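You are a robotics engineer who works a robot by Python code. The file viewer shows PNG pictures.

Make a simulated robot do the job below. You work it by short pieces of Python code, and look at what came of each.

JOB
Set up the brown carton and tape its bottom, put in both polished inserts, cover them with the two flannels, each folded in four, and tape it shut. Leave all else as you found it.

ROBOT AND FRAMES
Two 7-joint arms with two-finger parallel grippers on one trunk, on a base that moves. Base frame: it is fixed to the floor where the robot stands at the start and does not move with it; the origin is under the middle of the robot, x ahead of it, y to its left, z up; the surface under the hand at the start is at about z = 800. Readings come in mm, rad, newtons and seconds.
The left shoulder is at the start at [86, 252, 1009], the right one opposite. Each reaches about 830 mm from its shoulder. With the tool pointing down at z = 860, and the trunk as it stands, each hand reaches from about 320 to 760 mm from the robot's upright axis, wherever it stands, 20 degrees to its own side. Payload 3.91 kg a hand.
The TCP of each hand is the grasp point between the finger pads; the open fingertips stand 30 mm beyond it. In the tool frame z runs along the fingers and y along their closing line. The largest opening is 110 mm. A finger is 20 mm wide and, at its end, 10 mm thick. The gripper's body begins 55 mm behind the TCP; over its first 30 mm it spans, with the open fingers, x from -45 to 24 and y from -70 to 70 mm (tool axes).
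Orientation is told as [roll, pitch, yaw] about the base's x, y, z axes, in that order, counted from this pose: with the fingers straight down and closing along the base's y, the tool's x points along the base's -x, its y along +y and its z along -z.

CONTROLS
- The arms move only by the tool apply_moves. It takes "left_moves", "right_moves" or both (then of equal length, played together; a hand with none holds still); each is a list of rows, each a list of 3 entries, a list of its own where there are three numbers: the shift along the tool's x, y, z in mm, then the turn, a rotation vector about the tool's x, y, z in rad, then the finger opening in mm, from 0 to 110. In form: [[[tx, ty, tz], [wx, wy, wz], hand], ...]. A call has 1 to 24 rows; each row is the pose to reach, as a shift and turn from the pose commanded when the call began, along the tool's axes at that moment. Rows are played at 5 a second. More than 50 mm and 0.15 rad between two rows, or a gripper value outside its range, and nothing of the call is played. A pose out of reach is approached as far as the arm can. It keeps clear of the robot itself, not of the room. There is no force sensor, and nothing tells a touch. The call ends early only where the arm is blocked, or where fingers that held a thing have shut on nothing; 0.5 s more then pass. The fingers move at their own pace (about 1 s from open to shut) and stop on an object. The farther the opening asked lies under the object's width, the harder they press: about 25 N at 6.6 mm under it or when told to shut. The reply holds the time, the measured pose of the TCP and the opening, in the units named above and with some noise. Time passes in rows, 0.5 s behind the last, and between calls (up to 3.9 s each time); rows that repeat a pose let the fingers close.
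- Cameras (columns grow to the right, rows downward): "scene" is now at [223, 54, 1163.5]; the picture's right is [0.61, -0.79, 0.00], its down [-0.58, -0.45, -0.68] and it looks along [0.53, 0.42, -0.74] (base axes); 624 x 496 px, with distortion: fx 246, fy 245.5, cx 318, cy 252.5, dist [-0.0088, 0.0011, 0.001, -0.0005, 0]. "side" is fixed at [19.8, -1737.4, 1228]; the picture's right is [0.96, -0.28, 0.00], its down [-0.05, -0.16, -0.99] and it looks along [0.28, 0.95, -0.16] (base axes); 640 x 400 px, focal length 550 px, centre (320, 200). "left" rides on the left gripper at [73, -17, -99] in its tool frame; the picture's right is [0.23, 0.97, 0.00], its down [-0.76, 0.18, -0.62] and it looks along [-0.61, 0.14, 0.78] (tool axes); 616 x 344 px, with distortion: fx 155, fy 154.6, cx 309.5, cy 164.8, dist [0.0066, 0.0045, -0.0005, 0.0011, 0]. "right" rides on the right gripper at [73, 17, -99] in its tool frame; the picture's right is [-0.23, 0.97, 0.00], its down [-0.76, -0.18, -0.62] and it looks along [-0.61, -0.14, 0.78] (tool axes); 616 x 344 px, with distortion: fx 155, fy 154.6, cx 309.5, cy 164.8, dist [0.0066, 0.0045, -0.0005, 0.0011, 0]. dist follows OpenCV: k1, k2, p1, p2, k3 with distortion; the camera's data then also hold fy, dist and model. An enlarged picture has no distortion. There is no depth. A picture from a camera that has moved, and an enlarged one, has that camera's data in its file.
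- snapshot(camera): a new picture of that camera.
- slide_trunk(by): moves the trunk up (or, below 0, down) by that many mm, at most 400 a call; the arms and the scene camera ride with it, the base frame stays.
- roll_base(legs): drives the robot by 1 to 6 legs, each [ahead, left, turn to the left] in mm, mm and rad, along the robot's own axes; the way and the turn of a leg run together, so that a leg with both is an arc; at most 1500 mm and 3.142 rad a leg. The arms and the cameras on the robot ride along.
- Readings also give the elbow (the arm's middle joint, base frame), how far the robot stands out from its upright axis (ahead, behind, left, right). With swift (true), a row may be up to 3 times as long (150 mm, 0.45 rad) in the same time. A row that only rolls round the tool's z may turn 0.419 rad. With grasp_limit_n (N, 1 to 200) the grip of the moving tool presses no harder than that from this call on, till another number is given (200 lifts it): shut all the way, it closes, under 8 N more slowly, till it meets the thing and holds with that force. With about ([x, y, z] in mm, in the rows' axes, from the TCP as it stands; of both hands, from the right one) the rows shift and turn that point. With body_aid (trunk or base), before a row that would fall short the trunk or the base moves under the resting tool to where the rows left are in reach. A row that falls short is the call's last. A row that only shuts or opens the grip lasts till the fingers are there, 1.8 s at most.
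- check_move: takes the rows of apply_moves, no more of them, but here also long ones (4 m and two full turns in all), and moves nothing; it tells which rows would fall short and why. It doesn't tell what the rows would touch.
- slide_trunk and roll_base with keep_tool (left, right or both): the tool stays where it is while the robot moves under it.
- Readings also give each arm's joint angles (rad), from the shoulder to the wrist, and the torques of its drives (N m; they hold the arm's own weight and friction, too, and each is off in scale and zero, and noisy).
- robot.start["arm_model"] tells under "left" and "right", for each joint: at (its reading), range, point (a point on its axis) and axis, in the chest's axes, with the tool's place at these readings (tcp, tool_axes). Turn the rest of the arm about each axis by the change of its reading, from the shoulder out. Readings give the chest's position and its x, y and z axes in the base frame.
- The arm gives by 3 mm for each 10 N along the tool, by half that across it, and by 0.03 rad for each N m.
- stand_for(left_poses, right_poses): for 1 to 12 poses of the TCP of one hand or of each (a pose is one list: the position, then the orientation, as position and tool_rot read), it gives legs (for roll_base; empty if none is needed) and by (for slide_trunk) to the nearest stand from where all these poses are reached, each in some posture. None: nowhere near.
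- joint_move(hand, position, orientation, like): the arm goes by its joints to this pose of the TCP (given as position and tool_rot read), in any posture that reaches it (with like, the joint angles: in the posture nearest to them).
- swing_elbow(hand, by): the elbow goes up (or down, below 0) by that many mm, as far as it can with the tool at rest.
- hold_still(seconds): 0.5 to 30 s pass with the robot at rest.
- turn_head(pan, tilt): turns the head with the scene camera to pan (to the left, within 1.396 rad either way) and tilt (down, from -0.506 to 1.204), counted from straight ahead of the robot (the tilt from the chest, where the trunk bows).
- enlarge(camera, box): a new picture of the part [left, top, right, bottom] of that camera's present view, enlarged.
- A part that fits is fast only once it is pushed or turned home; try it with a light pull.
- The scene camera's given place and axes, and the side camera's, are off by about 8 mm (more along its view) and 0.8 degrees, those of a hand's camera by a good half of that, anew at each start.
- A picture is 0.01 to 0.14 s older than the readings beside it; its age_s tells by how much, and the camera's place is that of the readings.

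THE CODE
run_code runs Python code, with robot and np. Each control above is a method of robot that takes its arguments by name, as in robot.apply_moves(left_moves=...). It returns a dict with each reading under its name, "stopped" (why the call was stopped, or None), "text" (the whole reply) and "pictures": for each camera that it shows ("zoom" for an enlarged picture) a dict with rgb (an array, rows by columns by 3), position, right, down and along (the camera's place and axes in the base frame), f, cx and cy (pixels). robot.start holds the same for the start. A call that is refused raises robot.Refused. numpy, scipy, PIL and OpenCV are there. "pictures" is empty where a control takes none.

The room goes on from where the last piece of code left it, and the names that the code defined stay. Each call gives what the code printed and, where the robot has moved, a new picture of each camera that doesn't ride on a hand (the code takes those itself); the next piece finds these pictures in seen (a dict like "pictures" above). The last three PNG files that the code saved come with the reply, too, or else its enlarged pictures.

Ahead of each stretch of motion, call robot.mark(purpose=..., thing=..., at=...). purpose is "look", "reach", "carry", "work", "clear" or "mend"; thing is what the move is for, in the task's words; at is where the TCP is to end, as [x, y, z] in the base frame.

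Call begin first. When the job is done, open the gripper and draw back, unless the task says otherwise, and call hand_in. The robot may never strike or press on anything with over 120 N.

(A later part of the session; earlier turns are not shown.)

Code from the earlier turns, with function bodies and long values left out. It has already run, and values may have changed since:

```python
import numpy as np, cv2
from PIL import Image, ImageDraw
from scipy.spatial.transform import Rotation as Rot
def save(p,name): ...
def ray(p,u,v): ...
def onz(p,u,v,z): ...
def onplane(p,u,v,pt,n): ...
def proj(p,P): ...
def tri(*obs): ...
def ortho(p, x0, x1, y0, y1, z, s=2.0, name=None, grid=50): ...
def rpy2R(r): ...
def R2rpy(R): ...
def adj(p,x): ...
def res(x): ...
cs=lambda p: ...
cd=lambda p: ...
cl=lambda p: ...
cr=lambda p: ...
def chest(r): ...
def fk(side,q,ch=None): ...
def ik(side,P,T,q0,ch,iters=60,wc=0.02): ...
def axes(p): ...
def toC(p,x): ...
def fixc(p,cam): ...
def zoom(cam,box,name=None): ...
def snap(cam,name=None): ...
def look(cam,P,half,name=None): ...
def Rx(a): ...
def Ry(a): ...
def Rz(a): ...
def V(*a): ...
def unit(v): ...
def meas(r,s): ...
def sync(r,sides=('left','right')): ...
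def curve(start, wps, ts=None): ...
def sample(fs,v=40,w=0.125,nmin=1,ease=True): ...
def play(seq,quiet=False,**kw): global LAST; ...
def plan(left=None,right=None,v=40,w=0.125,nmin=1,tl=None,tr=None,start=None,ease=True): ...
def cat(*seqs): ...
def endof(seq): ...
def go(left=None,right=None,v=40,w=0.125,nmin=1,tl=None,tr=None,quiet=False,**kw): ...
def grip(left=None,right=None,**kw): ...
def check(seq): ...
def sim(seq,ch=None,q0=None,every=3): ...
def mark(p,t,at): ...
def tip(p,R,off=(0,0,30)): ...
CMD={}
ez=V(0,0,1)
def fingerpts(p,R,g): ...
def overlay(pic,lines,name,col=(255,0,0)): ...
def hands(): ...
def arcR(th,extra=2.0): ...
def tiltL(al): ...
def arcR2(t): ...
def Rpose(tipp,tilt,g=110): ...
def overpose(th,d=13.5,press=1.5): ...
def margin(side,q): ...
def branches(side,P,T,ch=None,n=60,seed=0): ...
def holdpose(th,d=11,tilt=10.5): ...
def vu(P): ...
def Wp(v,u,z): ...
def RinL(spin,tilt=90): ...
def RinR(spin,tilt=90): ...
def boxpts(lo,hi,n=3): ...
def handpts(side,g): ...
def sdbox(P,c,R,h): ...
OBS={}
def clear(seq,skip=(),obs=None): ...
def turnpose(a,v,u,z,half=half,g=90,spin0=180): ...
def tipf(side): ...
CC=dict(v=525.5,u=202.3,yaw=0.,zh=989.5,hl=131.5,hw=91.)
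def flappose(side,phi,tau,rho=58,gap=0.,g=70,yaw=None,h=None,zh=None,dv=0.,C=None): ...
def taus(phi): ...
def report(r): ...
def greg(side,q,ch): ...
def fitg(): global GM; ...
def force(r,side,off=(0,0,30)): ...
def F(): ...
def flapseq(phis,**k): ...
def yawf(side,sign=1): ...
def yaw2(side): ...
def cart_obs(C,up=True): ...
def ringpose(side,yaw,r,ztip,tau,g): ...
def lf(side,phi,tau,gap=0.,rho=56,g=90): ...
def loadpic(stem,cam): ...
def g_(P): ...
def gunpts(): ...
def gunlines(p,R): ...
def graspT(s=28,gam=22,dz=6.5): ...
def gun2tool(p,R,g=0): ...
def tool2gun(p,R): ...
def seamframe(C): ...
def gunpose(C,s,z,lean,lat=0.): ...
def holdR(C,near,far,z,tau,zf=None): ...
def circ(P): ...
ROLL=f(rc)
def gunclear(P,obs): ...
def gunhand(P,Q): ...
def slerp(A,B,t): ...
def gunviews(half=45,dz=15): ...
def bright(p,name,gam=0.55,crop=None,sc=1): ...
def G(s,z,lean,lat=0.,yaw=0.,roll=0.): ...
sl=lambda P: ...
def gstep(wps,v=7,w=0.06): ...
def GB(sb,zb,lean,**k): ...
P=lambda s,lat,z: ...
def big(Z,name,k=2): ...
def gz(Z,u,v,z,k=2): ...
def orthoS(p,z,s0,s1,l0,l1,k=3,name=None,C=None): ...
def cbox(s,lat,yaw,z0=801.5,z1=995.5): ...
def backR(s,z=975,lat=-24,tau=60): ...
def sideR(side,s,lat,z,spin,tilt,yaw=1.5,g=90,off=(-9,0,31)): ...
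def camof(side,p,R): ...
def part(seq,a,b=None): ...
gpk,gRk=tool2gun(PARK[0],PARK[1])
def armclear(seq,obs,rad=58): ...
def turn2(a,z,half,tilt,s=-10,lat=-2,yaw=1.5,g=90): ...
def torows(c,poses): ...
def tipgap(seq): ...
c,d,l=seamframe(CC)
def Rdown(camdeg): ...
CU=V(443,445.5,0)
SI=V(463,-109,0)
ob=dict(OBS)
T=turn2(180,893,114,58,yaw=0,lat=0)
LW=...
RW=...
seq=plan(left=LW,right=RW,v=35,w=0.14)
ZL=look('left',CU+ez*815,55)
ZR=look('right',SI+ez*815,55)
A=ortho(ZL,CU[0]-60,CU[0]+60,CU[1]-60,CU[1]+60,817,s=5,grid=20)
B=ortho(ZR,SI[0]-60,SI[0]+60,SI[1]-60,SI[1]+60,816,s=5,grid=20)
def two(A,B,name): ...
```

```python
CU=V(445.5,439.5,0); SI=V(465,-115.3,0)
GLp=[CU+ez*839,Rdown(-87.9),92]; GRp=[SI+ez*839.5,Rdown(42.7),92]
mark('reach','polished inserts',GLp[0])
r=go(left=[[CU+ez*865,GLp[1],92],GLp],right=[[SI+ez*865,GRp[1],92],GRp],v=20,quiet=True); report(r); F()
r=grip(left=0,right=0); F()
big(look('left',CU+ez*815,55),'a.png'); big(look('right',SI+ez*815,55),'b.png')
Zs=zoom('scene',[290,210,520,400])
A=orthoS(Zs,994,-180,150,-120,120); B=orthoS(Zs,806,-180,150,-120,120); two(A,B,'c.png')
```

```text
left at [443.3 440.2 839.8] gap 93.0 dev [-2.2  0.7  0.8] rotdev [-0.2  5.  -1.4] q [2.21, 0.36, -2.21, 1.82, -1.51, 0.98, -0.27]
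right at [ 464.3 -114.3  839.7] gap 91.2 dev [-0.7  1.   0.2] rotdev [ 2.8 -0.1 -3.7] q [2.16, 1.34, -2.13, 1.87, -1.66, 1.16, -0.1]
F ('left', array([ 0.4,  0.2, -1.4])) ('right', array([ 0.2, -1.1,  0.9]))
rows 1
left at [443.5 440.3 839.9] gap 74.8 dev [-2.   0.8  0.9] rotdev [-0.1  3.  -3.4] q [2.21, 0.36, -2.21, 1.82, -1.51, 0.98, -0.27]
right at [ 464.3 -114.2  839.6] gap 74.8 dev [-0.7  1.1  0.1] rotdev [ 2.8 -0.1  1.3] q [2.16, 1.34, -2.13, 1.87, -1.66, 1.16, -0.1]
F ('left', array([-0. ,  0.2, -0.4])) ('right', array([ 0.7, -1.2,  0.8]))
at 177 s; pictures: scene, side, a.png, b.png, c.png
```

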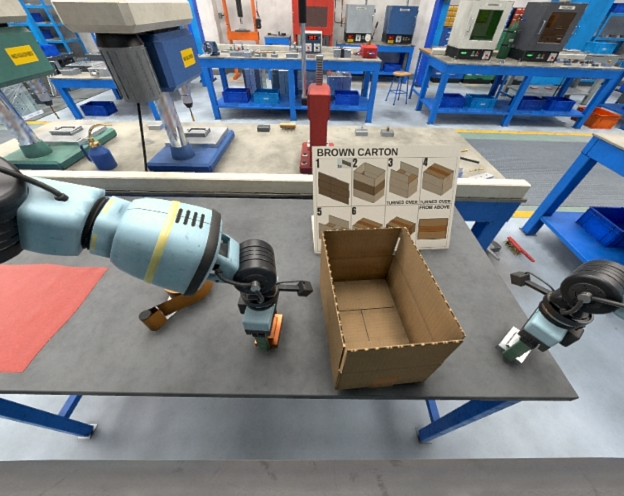

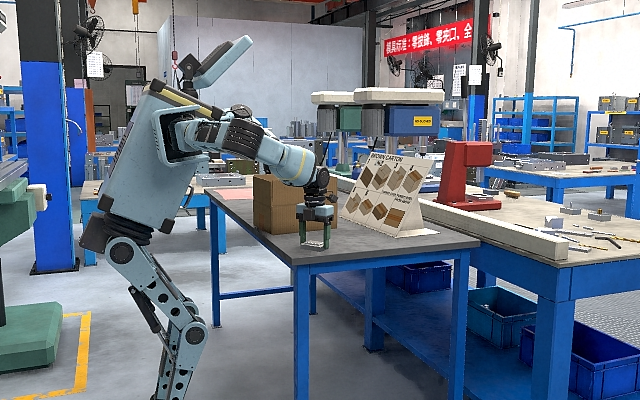

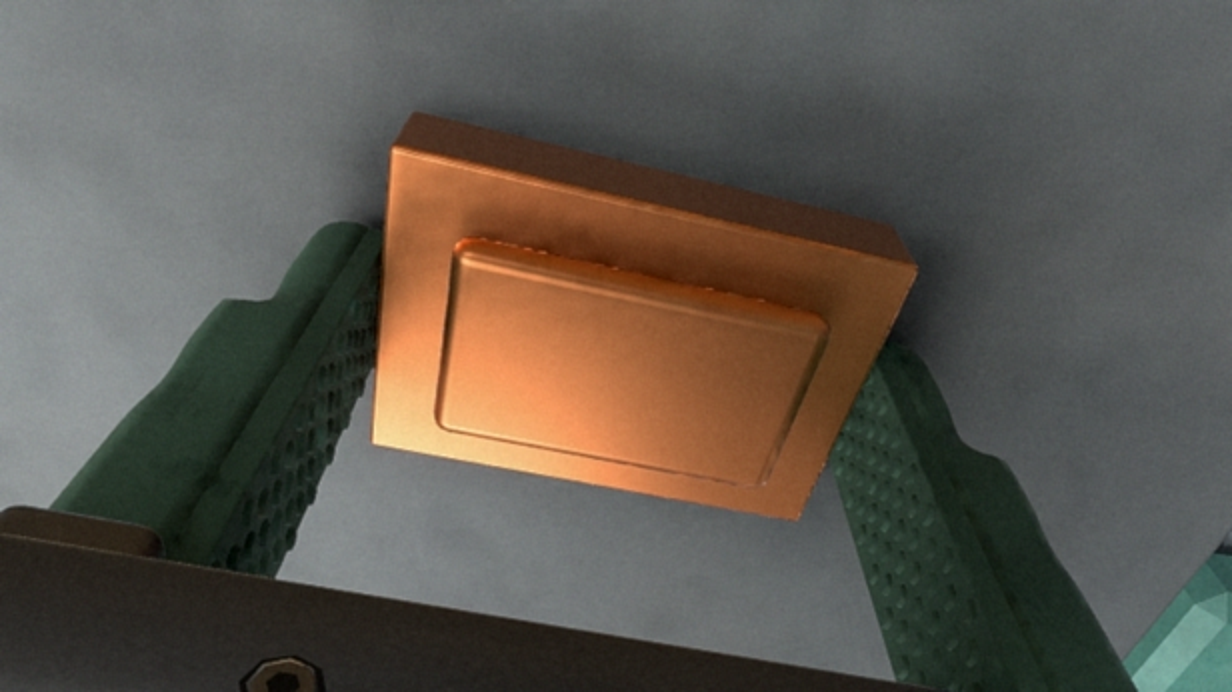

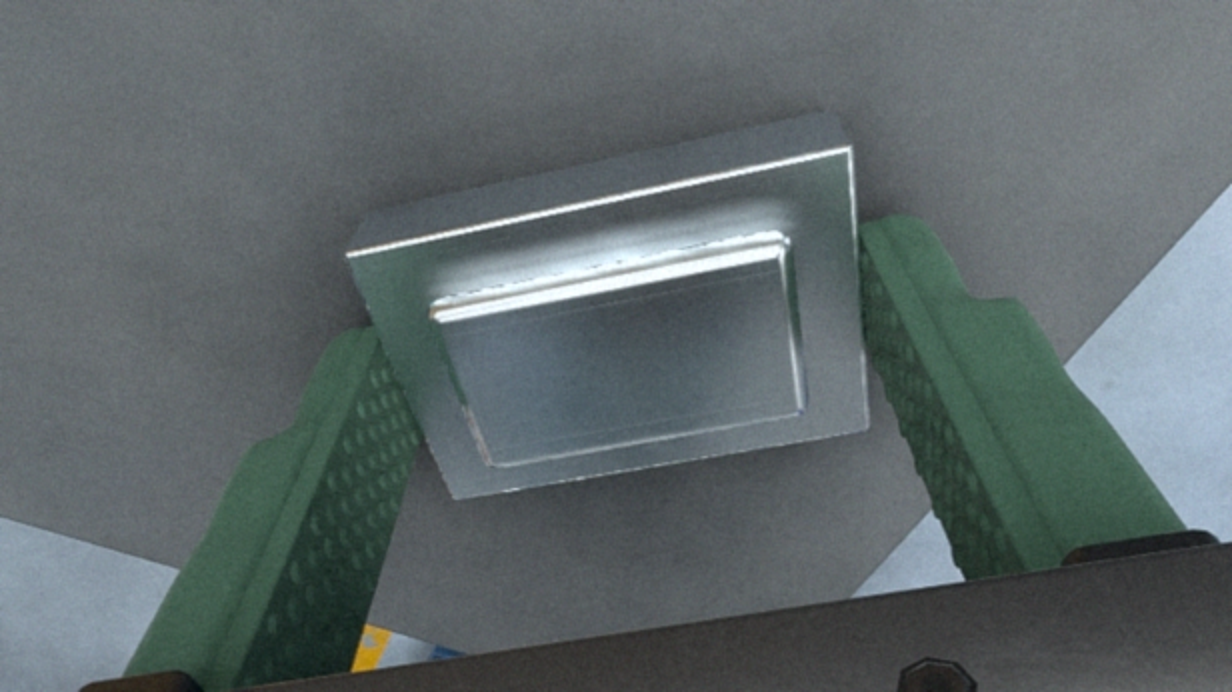

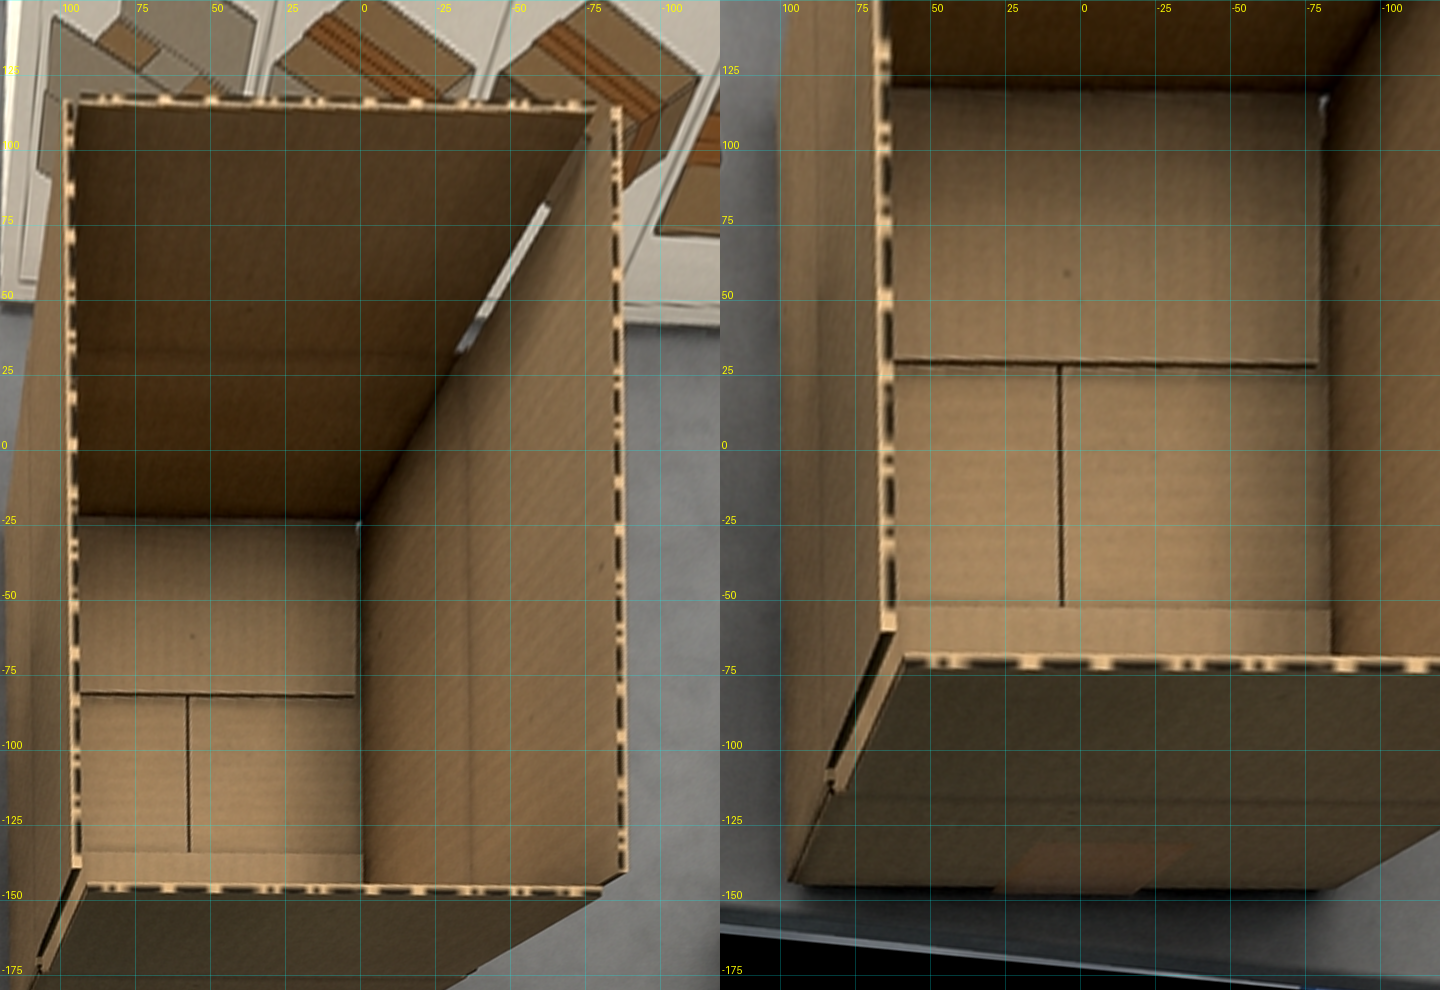

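```python
c,d,l=seamframe(CC); HD0=np.degrees(np.arctan2(d[1],d[0])); print(HD0)
def S(s,lat,z): 
    c,d,l=seamframe(CC); return c+d*s+l*lat+ez*z
def openbox(s,lat,yaw=0,top=995):
    c,d,l=seamframe(CC); R=Rz(yaw)@np.array([d,l,ez]).T; C0=S(s,lat,(801.5+top)/2); h=(top-801.5)/2
    return {'wl':(C0+R[:,1]*90,R,V(132,2,h)),'wr':(C0-R[:,1]*90,R,V(132,2,h)),'wf':(C0+R[:,0]*130,R,V(2,92,h)),'wn':(C0-R[:,0]*130,R,V(2,92,h))}
ob=dict(table=OBS['table'],board=OBS['board']); ob.update(openbox(-11,-0.5))
RLi=Rdown(HD0-90); RRi=Rdown(HD0+90)
LW=[[CU+V(0,2,900),GLp[1],0],[CU+V(3,-8,1020),slerp(GLp[1],RLi,0.4),0],[S(-11,110,1062),RLi,0],[S(-11,36,1045),RLi,0],[S(-11,32,965),RLi,0]]
RW=[[SI+V(0,0,900),GRp[1],0],[S(-25,-290,1000),slerp(GRp[1],RRi,0.5),0],[S(-11,-255,1050),RRi,0]]
seq=plan(left=LW,right=RW,v=38,w=0.125)
clear(seq,obs=ob); check(seq)
mark('carry','copper insert: into the carton',S(-11,32,843))
```

```text
11.515079629283852
left {'table/f': (30, 0), 'wl/f': (34, 9), 'wl/body': (30, 13), 'wl/cam': (14, 0)}
right {'table/f': (29, 0)}
hand-hand 65 12
left 14 every row is in reach
right 14 every row is in reach
at 177 s; pictures: scene, side
```

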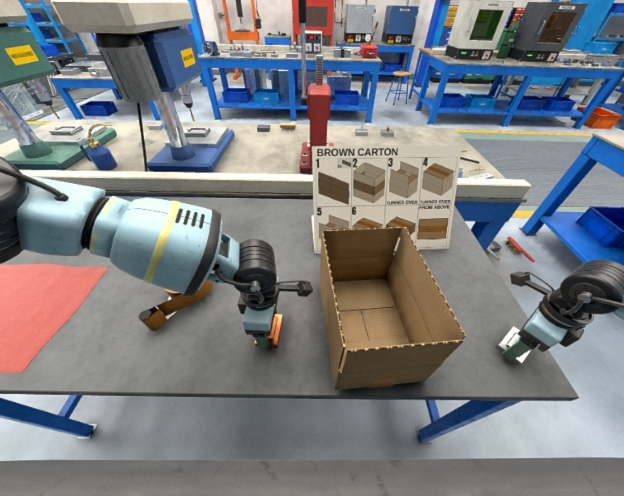

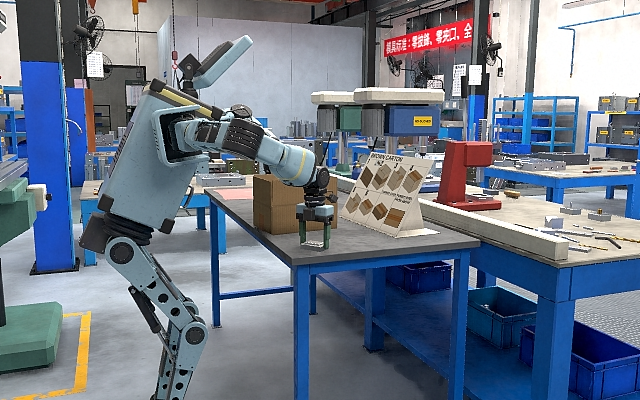

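```python
seq=plan(left=LW,right=RW,v=32,w=0.125)
r=play(seq); F()
pl=snap('left'); big(pl,'a.png')
A=orthoS(pl,995,-160,140,-120,120); B=orthoS(pl,807,-160,140,-120,120); two(A,B,'b.png')
Z2=look('scene',S(-11,0,980),170,'c.png')
```

```text
rows 16
left at [476.3 253.1 964.9] gap 74.8 dev [-0.7  0.3 -0.1] rotdev [ 2.5  2.6 -1.8] q [2.34, -0.1, -1.99, 1.39, -1.13, 1.22, -0.14]
right at [ 533.6  -27.4 1050.4] gap 74.8 dev [-0.7  1.   0.4] rotdev [ 0.   0.  -2.2] q [2.4, 1.08, -1.83, 1.74, -1.38, 1.63, -1.02]
F ('left', array([ 1. , -0.2, -7.7])) ('right', array([-0.1, -0.4, -5.2]))
at 180 s; pictures: scene, side, a.png, b.png, c.png
```

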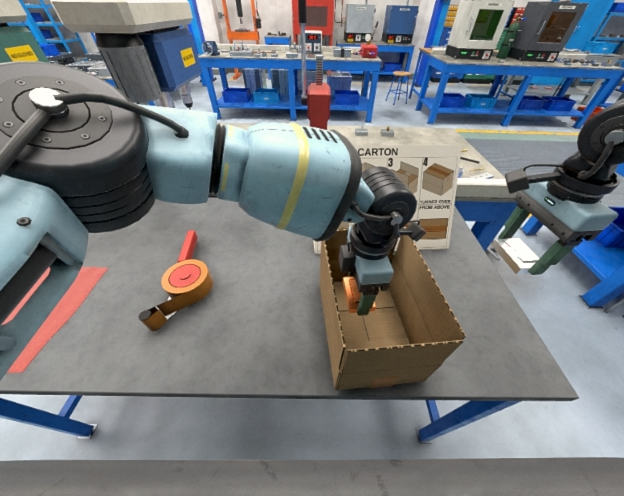

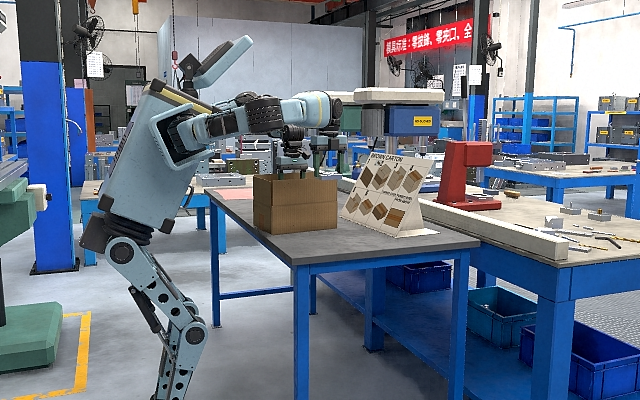

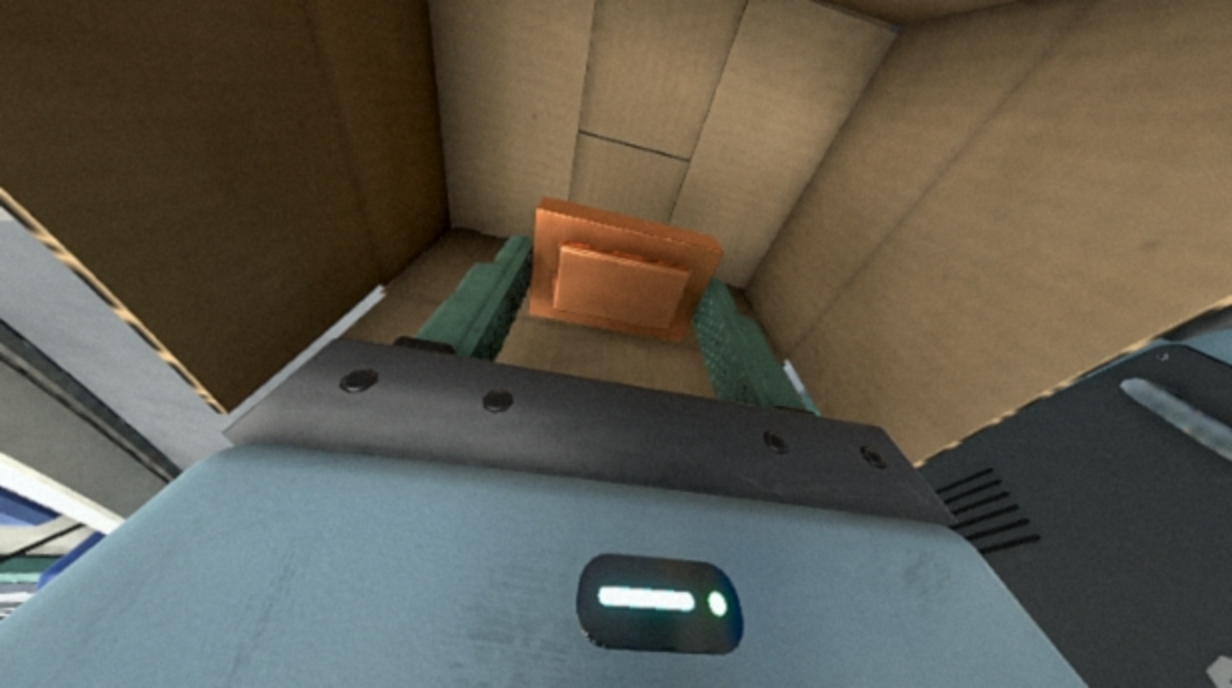

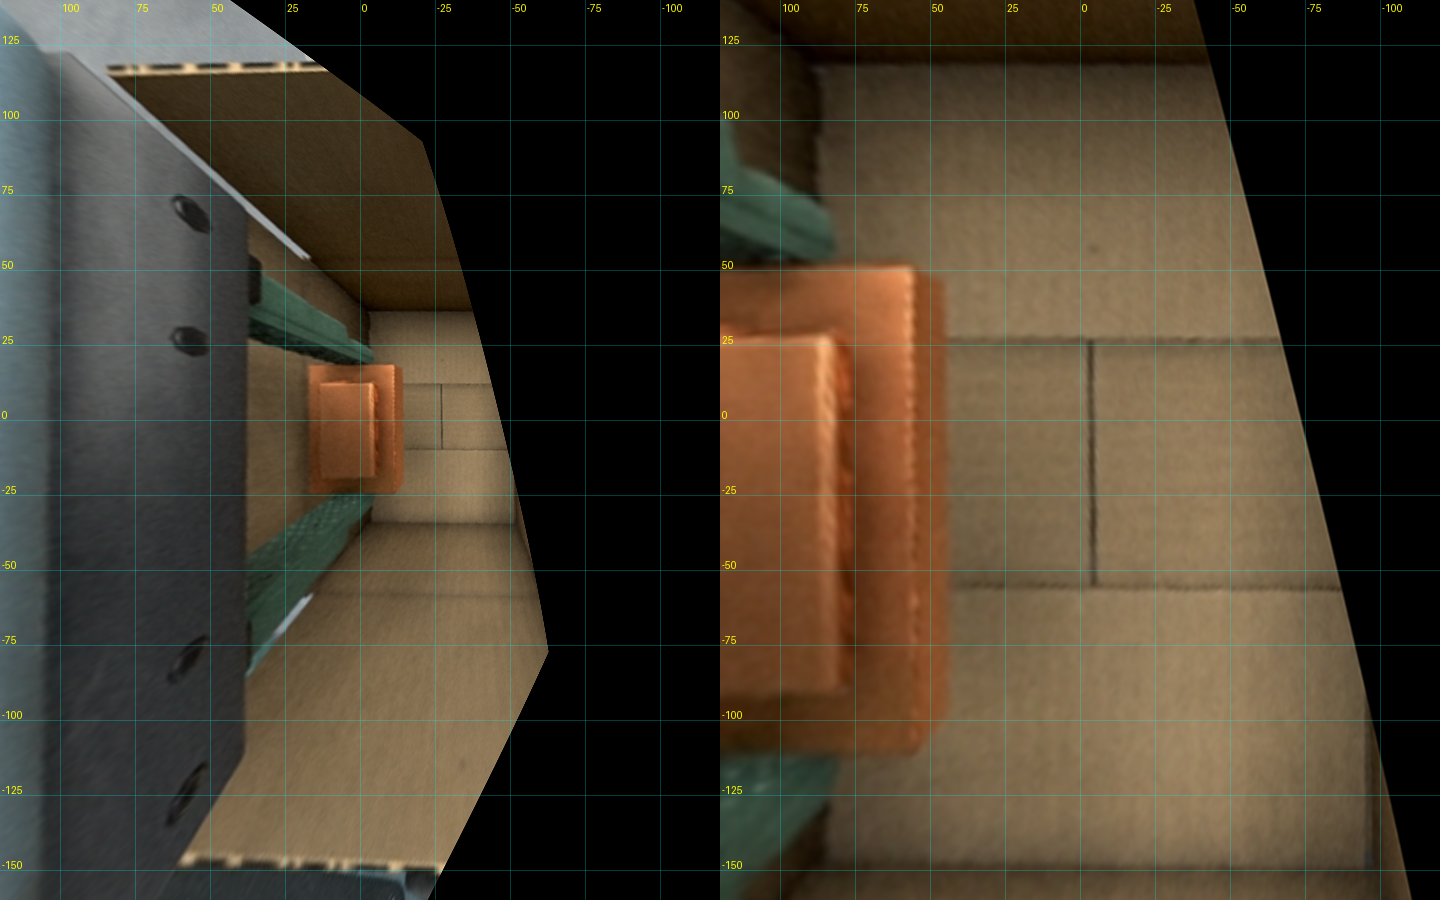

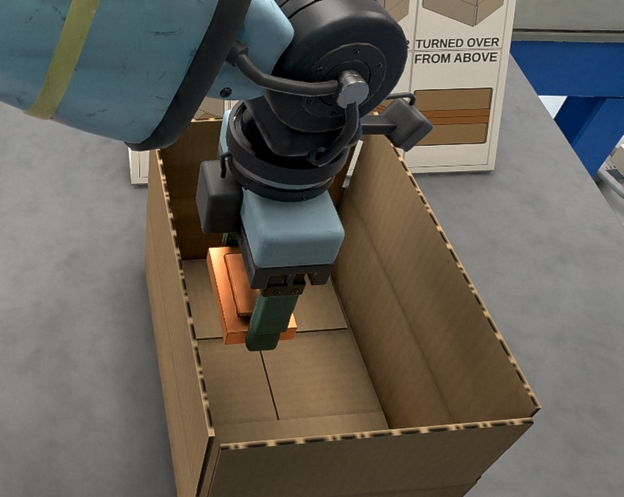

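```python
TL=[S(-13.5,27,844),RLi,0]
s1=plan(left=[[S(-13.3,27.5,925),RLi,0],[S(-13.5,27,853),RLi,0]],v=28)
s2=plan(left=[TL],v=5,start=endof(s1))
seq=cat(s1,s2); seq['right']=[CMD['right']]*len(seq['left'])
mark('carry','copper insert: into the carton',TL[0])
r=play(seq); F()
big(snap('left'),'a.png'); Z2=look('scene',S(-11,0,980),170,'c.png')
```

```text
rows 9
left at [474.5 248.  844.7] gap 74.8 dev [-1.   0.6  0.7] rotdev [2.5 2.6 0.2] q [2.14, -0.18, -2.14, 1.31, -1.25, 1.05, -0.11]
right at [ 533.6  -27.7 1050. ] gap 74.8 dev [-0.7  0.7 -0. ] rotdev [ 0.   0.  -4.2] q [2.4, 1.08, -1.83, 1.74, -1.38, 1.63, -1.02]
F ('left', array([ 1.1,  0.3, -8. ])) ('right', array([-0. , -0.7, -4.6]))
at 183 s; pictures: scene, side, a.png, c.png
```

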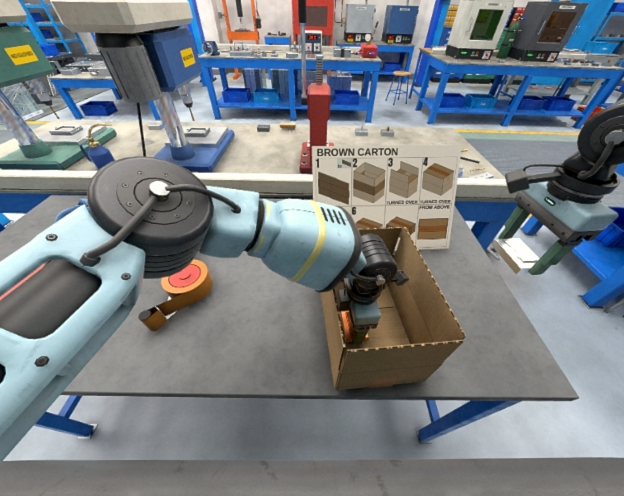

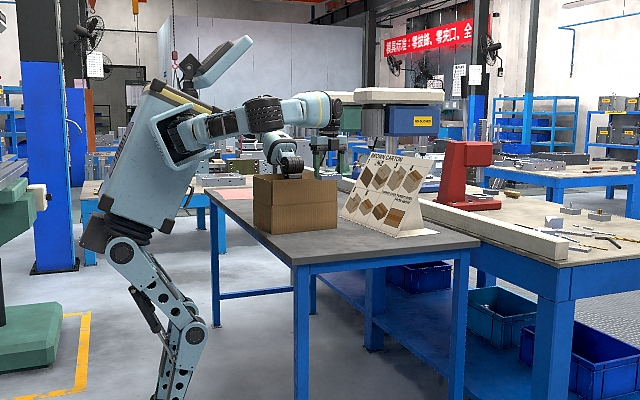

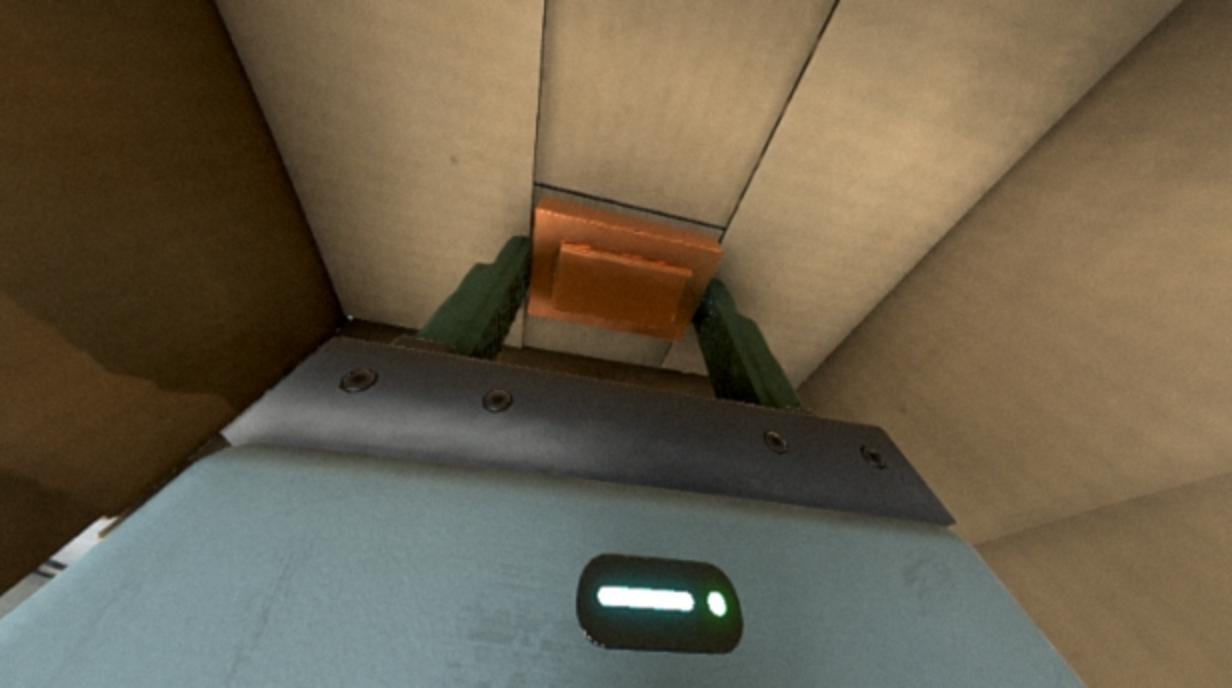

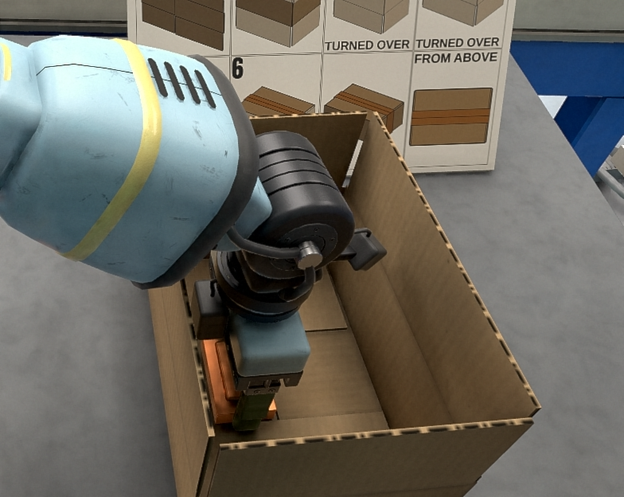

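```python
r=play({'left':[[S(-13.5,27,841),RLi,0]],'right':[CMD['right']]}); F()
big(look('left',S(-13.5,27,815),50),'a.png')
```

```text
rows 1
left at [475.1 248.2 843.6] gap 74.8 dev [-0.4  0.8  2.6] rotdev [-1.4  6.9  1.2] q [2.13, -0.18, -2.14, 1.3, -1.25, 1.05, -0.12]
right at [ 533.5  -27.4 1050.2] gap 74.8 dev [-0.8  1.   0.2] rotdev [ 0.   0.  -4.2] q [2.4, 1.08, -1.83, 1.74, -1.38, 1.63, -1.02]
F ('left', array([ 1.9,  0.7, -2.1])) ('right', array([ 0.1, -0. , -4.3]))
at 183 s; pictures: scene, side, a.png
```

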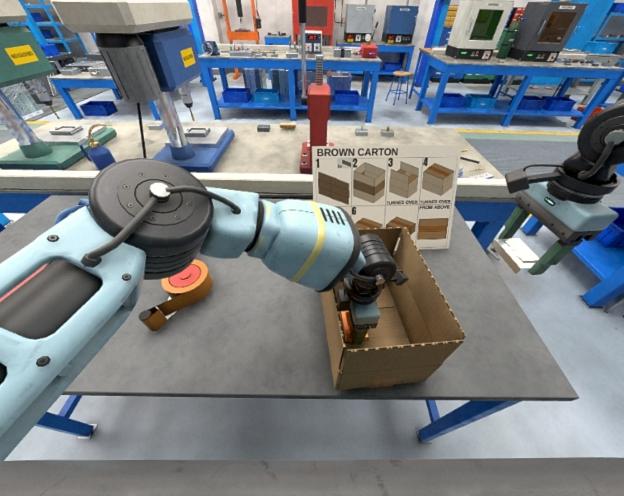

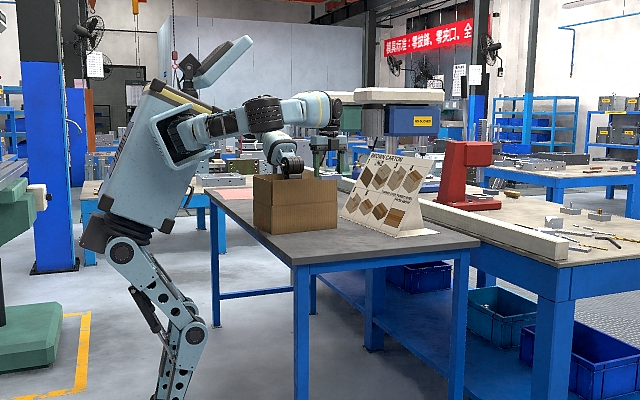

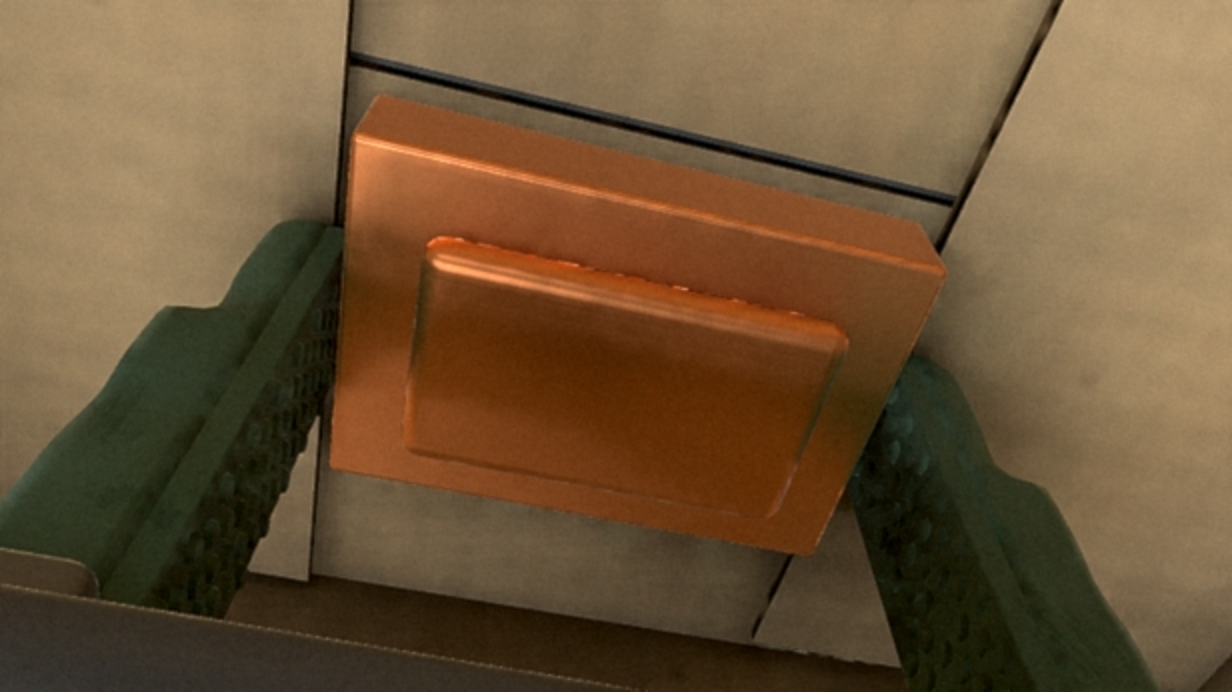

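```python
mark('clear','copper insert',S(-11,330,1060))
r=play({'left':[[S(-13.5,27,843.5),RLi,86]]},quiet=True)
s1=plan(left=[[S(-13.5,27,900),RLi,86],[S(-13.5,28,1000),RLi,80]],v=40,ease=False)
LW=[[S(-12,70,1058),RLi,70],[S(-10,220,1062),slerp(RLi,Rdown(0),0.4),55],[S(-10,370,1040),Rdown(-5),40]]
RW=[[S(-11,-240,1056),RRi,0],[S(-11,-120,1064),RRi,0],[S(-11,-38,1045),RRi,0],[S(-11,-33,965),RRi,0]]
s2=plan(left=LW,right=RW,v=36,w=0.13,start=endof(s1),tl=[2,6,11],tr=[2.5,6.5,9.3,12])
seq=cat(s1,s2); clear(seq,obs=ob); check(seq)
```

```text
left {'wl/f': (33, 5), 'wl/body': (15, 1), 'wr/cam': (3, 0), 'wl/wrist': (15, 0)}
right {'wr/f': (35, 12), 'wr/body': (30, 17)}
hand-hand 59 3
left 18 every row is in reach
right 18 right hand would fall short: row 17, 18 (row 17: the arm would meet the other arm; short by 30.0 mm and 0.0 rad; the last pose is in reach with the trunk moved by -50.0 mm; with body_aid the robot looks for a place from which the rows are in reach)
at 184 s; pictures: scene, side
```

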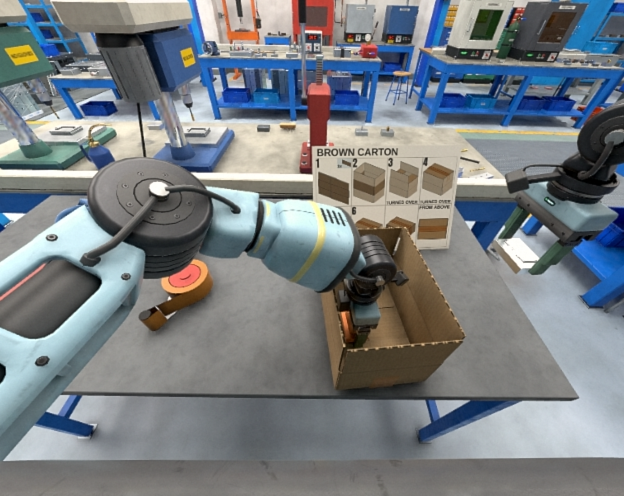

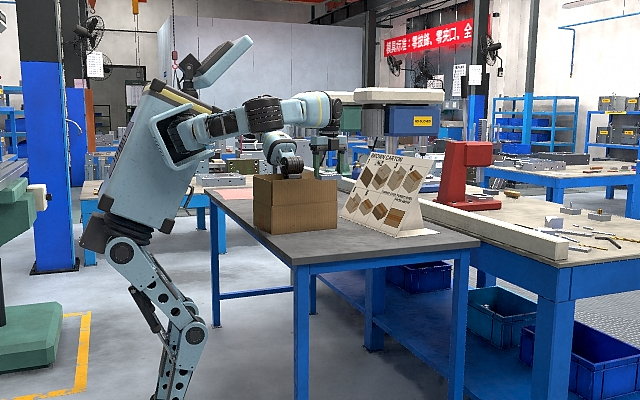

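```python
mark('carry','silver insert: into the carton',S(-11,-33,843))
r=play(seq); F()
pr=snap('right'); big(pr,'a.png')
A=orthoS(pr,995,-160,140,-120,120); B=orthoS(pr,812,-160,140,-120,120); two(A,B,'b.png')
print(sl(pr['position']))
```

```text
rows 18
left at [ 409.3  584.5 1040.3] gap 41.0 dev [-1.2  0.3  0.3] rotdev [-2.   0.2  3.7] q [2.61, 0.9, -2.07, 2.05, -1.25, 1.4, 0.84]
right at [488.8 189.5 965. ] gap 74.8 dev [-1.1  0.4  0. ] rotdev [-0.4  2.  -4.2] q [2.25, 0.62, -1.88, 1.88, -1.43, 1.36, -0.45]
F ('left', array([-0.3, -0.3, -0.7])) ('right', array([ 0.9, -0.1, -4.1]))
[   5.8   40.6 1063.4]
at 188 s; pictures: scene, side, a.png, b.png
```

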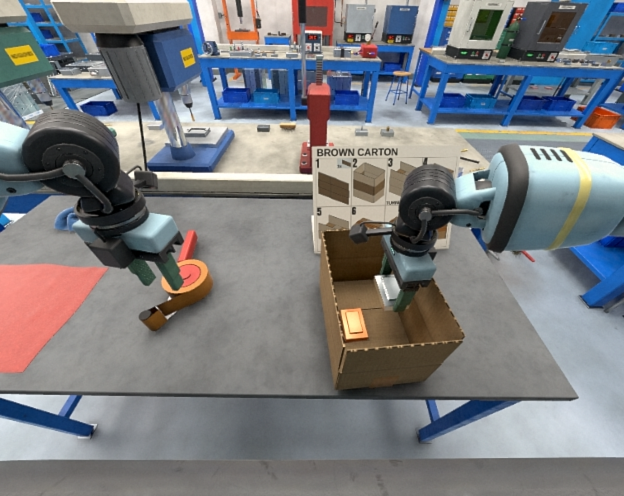

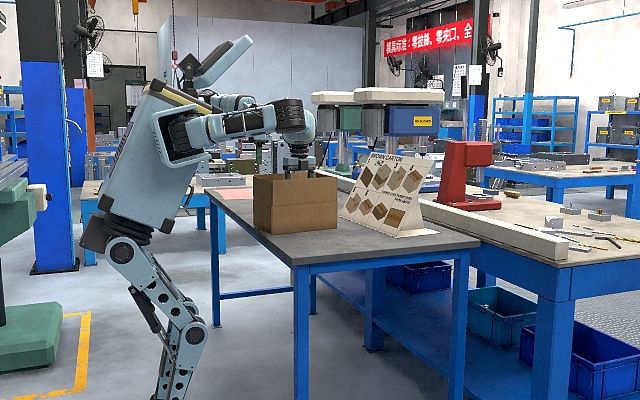

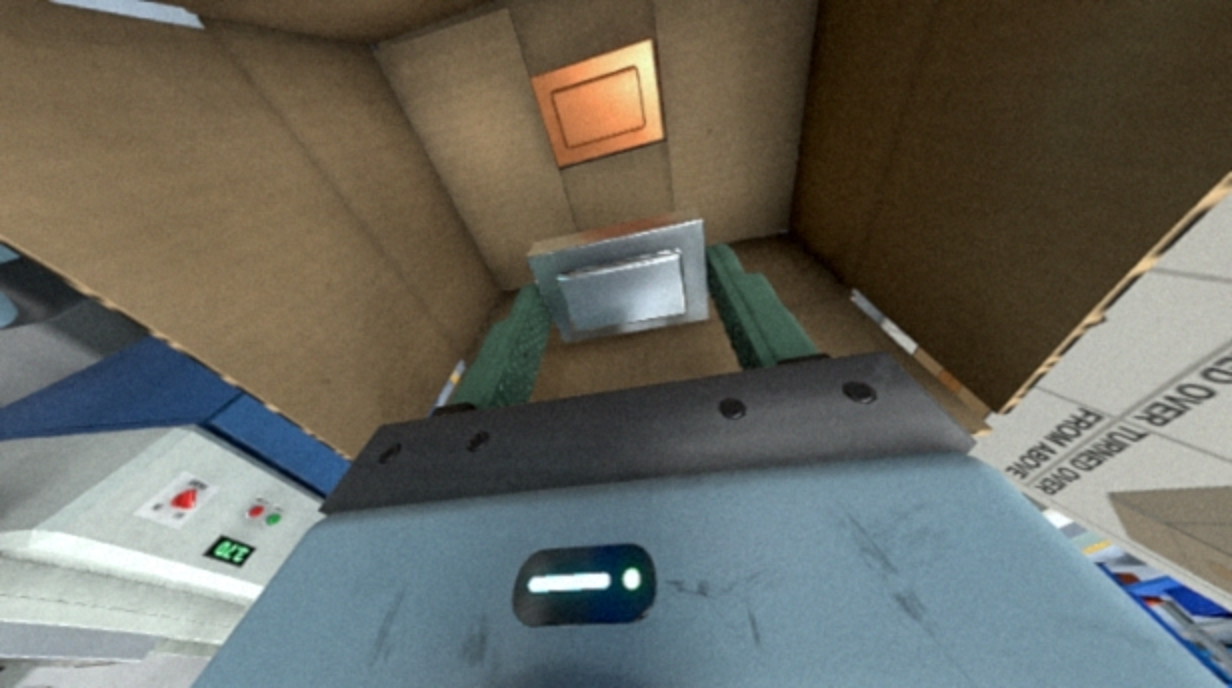

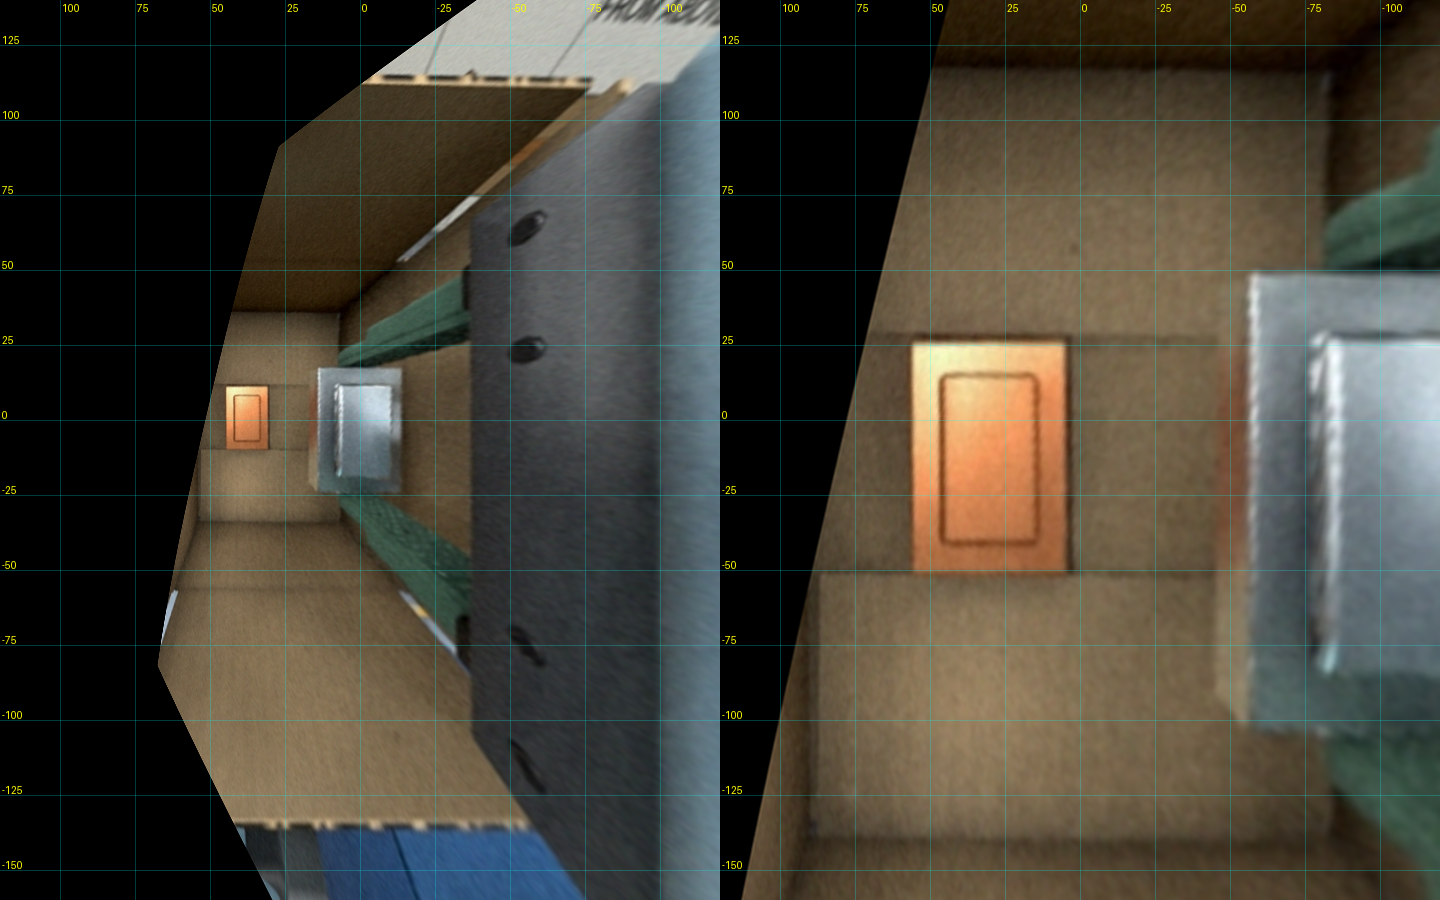

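```python
TR=[S(-11,-32,842),RRi,0]
s1=plan(right=[[S(-11,-32.5,925),RRi,0],[S(-11,-32,853),RRi,0]],v=28)
s2=plan(right=[TR],v=5,start=endof(s1))
seq=cat(s1,s2)
mark('carry','silver insert: into the carton',TR[0])
r=play(seq); F()
big(look('right',S(-11,-15,815),70),'a.png'); Z2=look('scene',S(-11,0,980),170,'c.png')
```

```text
rows 10
left at [ 409.3  584.6 1040.5] gap 41.0 dev [-1.2  0.4  0.5] rotdev [-2.   0.2  3.7] q [2.61, 0.9, -2.07, 2.05, -1.25, 1.4, 0.84]
right at [489.2 191.5 843.7] gap 74.8 dev [-0.5  1.4  1.7] rotdev [-0.4  2.  -6.2] q [2.04, 0.57, -1.99, 1.81, -1.64, 1.18, -0.42]
F ('left', array([-0.2, -0.3,  1.1])) ('right', array([ 0.8,  0.3, -2.5]))
at 190 s; pictures: scene, side, a.png, c.png
```

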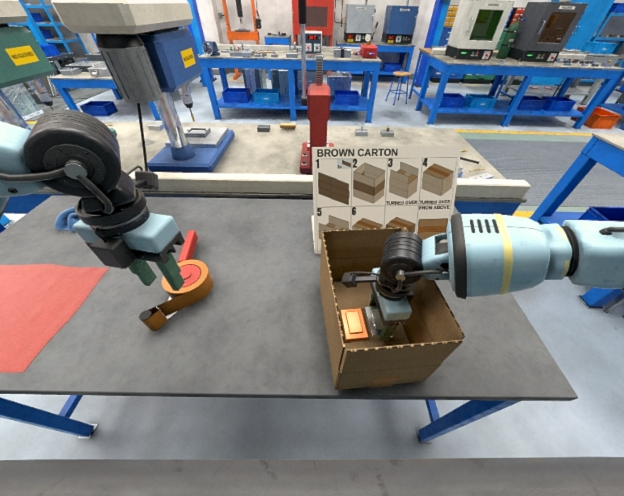

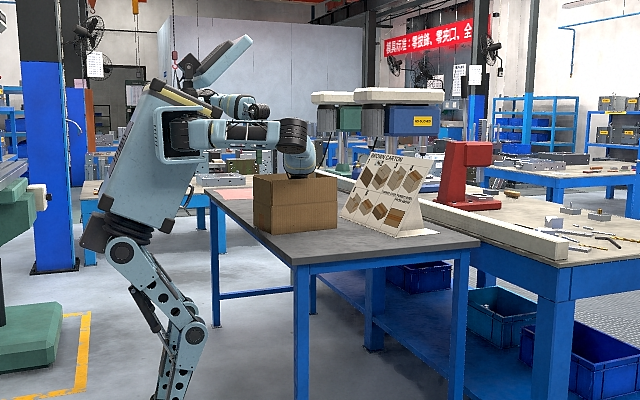

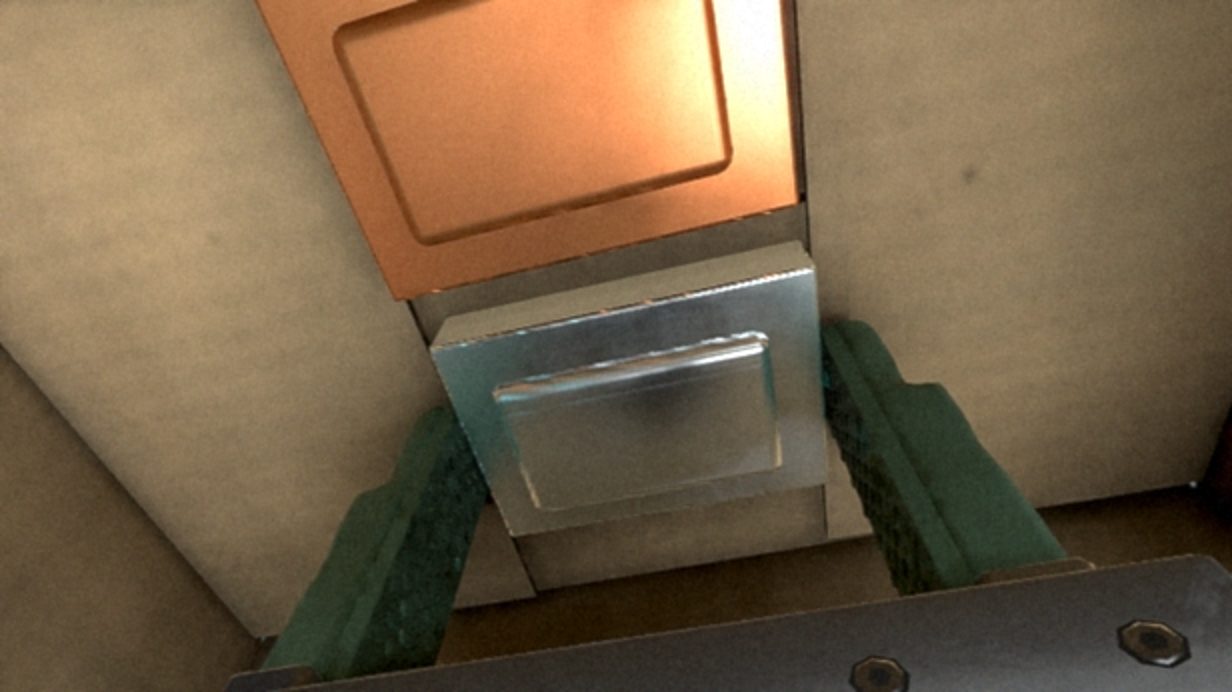

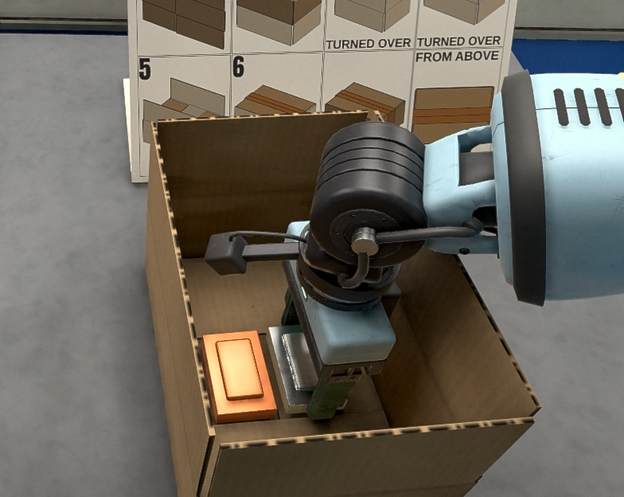

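```python
RT=[Wp(500,150,1062),Rdown(25),40]
mark('clear','silver insert',RT[0])
r=play({'right':[[S(-11,-32,844),RRi,86]]},quiet=True)
seq=plan(right=[[S(-11,-32,900),RRi,86],[S(-11,-32,985),RRi,75],[S(-11,-28,1045),slerp(RRi,RT[1],0.45),60],RT],v=42,w=0.2)
ob.update(openbox(-11,3.5)); clear(seq,obs=ob)
seq=plan(right=[[S(-11,-32,900),RRi,86],[S(-11,-32,985),RRi,75],[S(-11,-28,1045),slerp(RRi,RT[1],0.25),60],RT],v=42,w=0.14)
clear(seq,obs=ob)
r=play(seq)
pl=snap('left','a.png'); ortho(pl,-900,700,200,2000,0,s=0.55,name='b.png',grid=200)
Z2=look('scene',S(-11,0,860),150,'c.png')
```

```text
right {'wr/f': (32, 6), 'wr/body': (7, 0), 'wl/cam': (11, 0), 'wr/wrist': (7, 0)}
right {'wr/body': (7, 0), 'wl/cam': (11, 0), 'wr/wrist': (7, 0)}
rows 15
left at [ 408.8  584.8 1040.3] gap 41.0 dev [-1.7  0.6  0.3] rotdev [-2.   0.2  3.7] q [2.61, 0.9, -2.07, 2.05, -1.25, 1.4, 0.84]
right at [ 481.8  198.8 1062.4] gap 39.5 dev [-1.2  0.7  0.4] rotdev [ 1.8  0.8 -1.7] q [2.5, 0.58, -1.9, 1.85, -1.19, 1.42, 0.84]
at 195 s; pictures: scene, side, a.png, b.png, c.png
```

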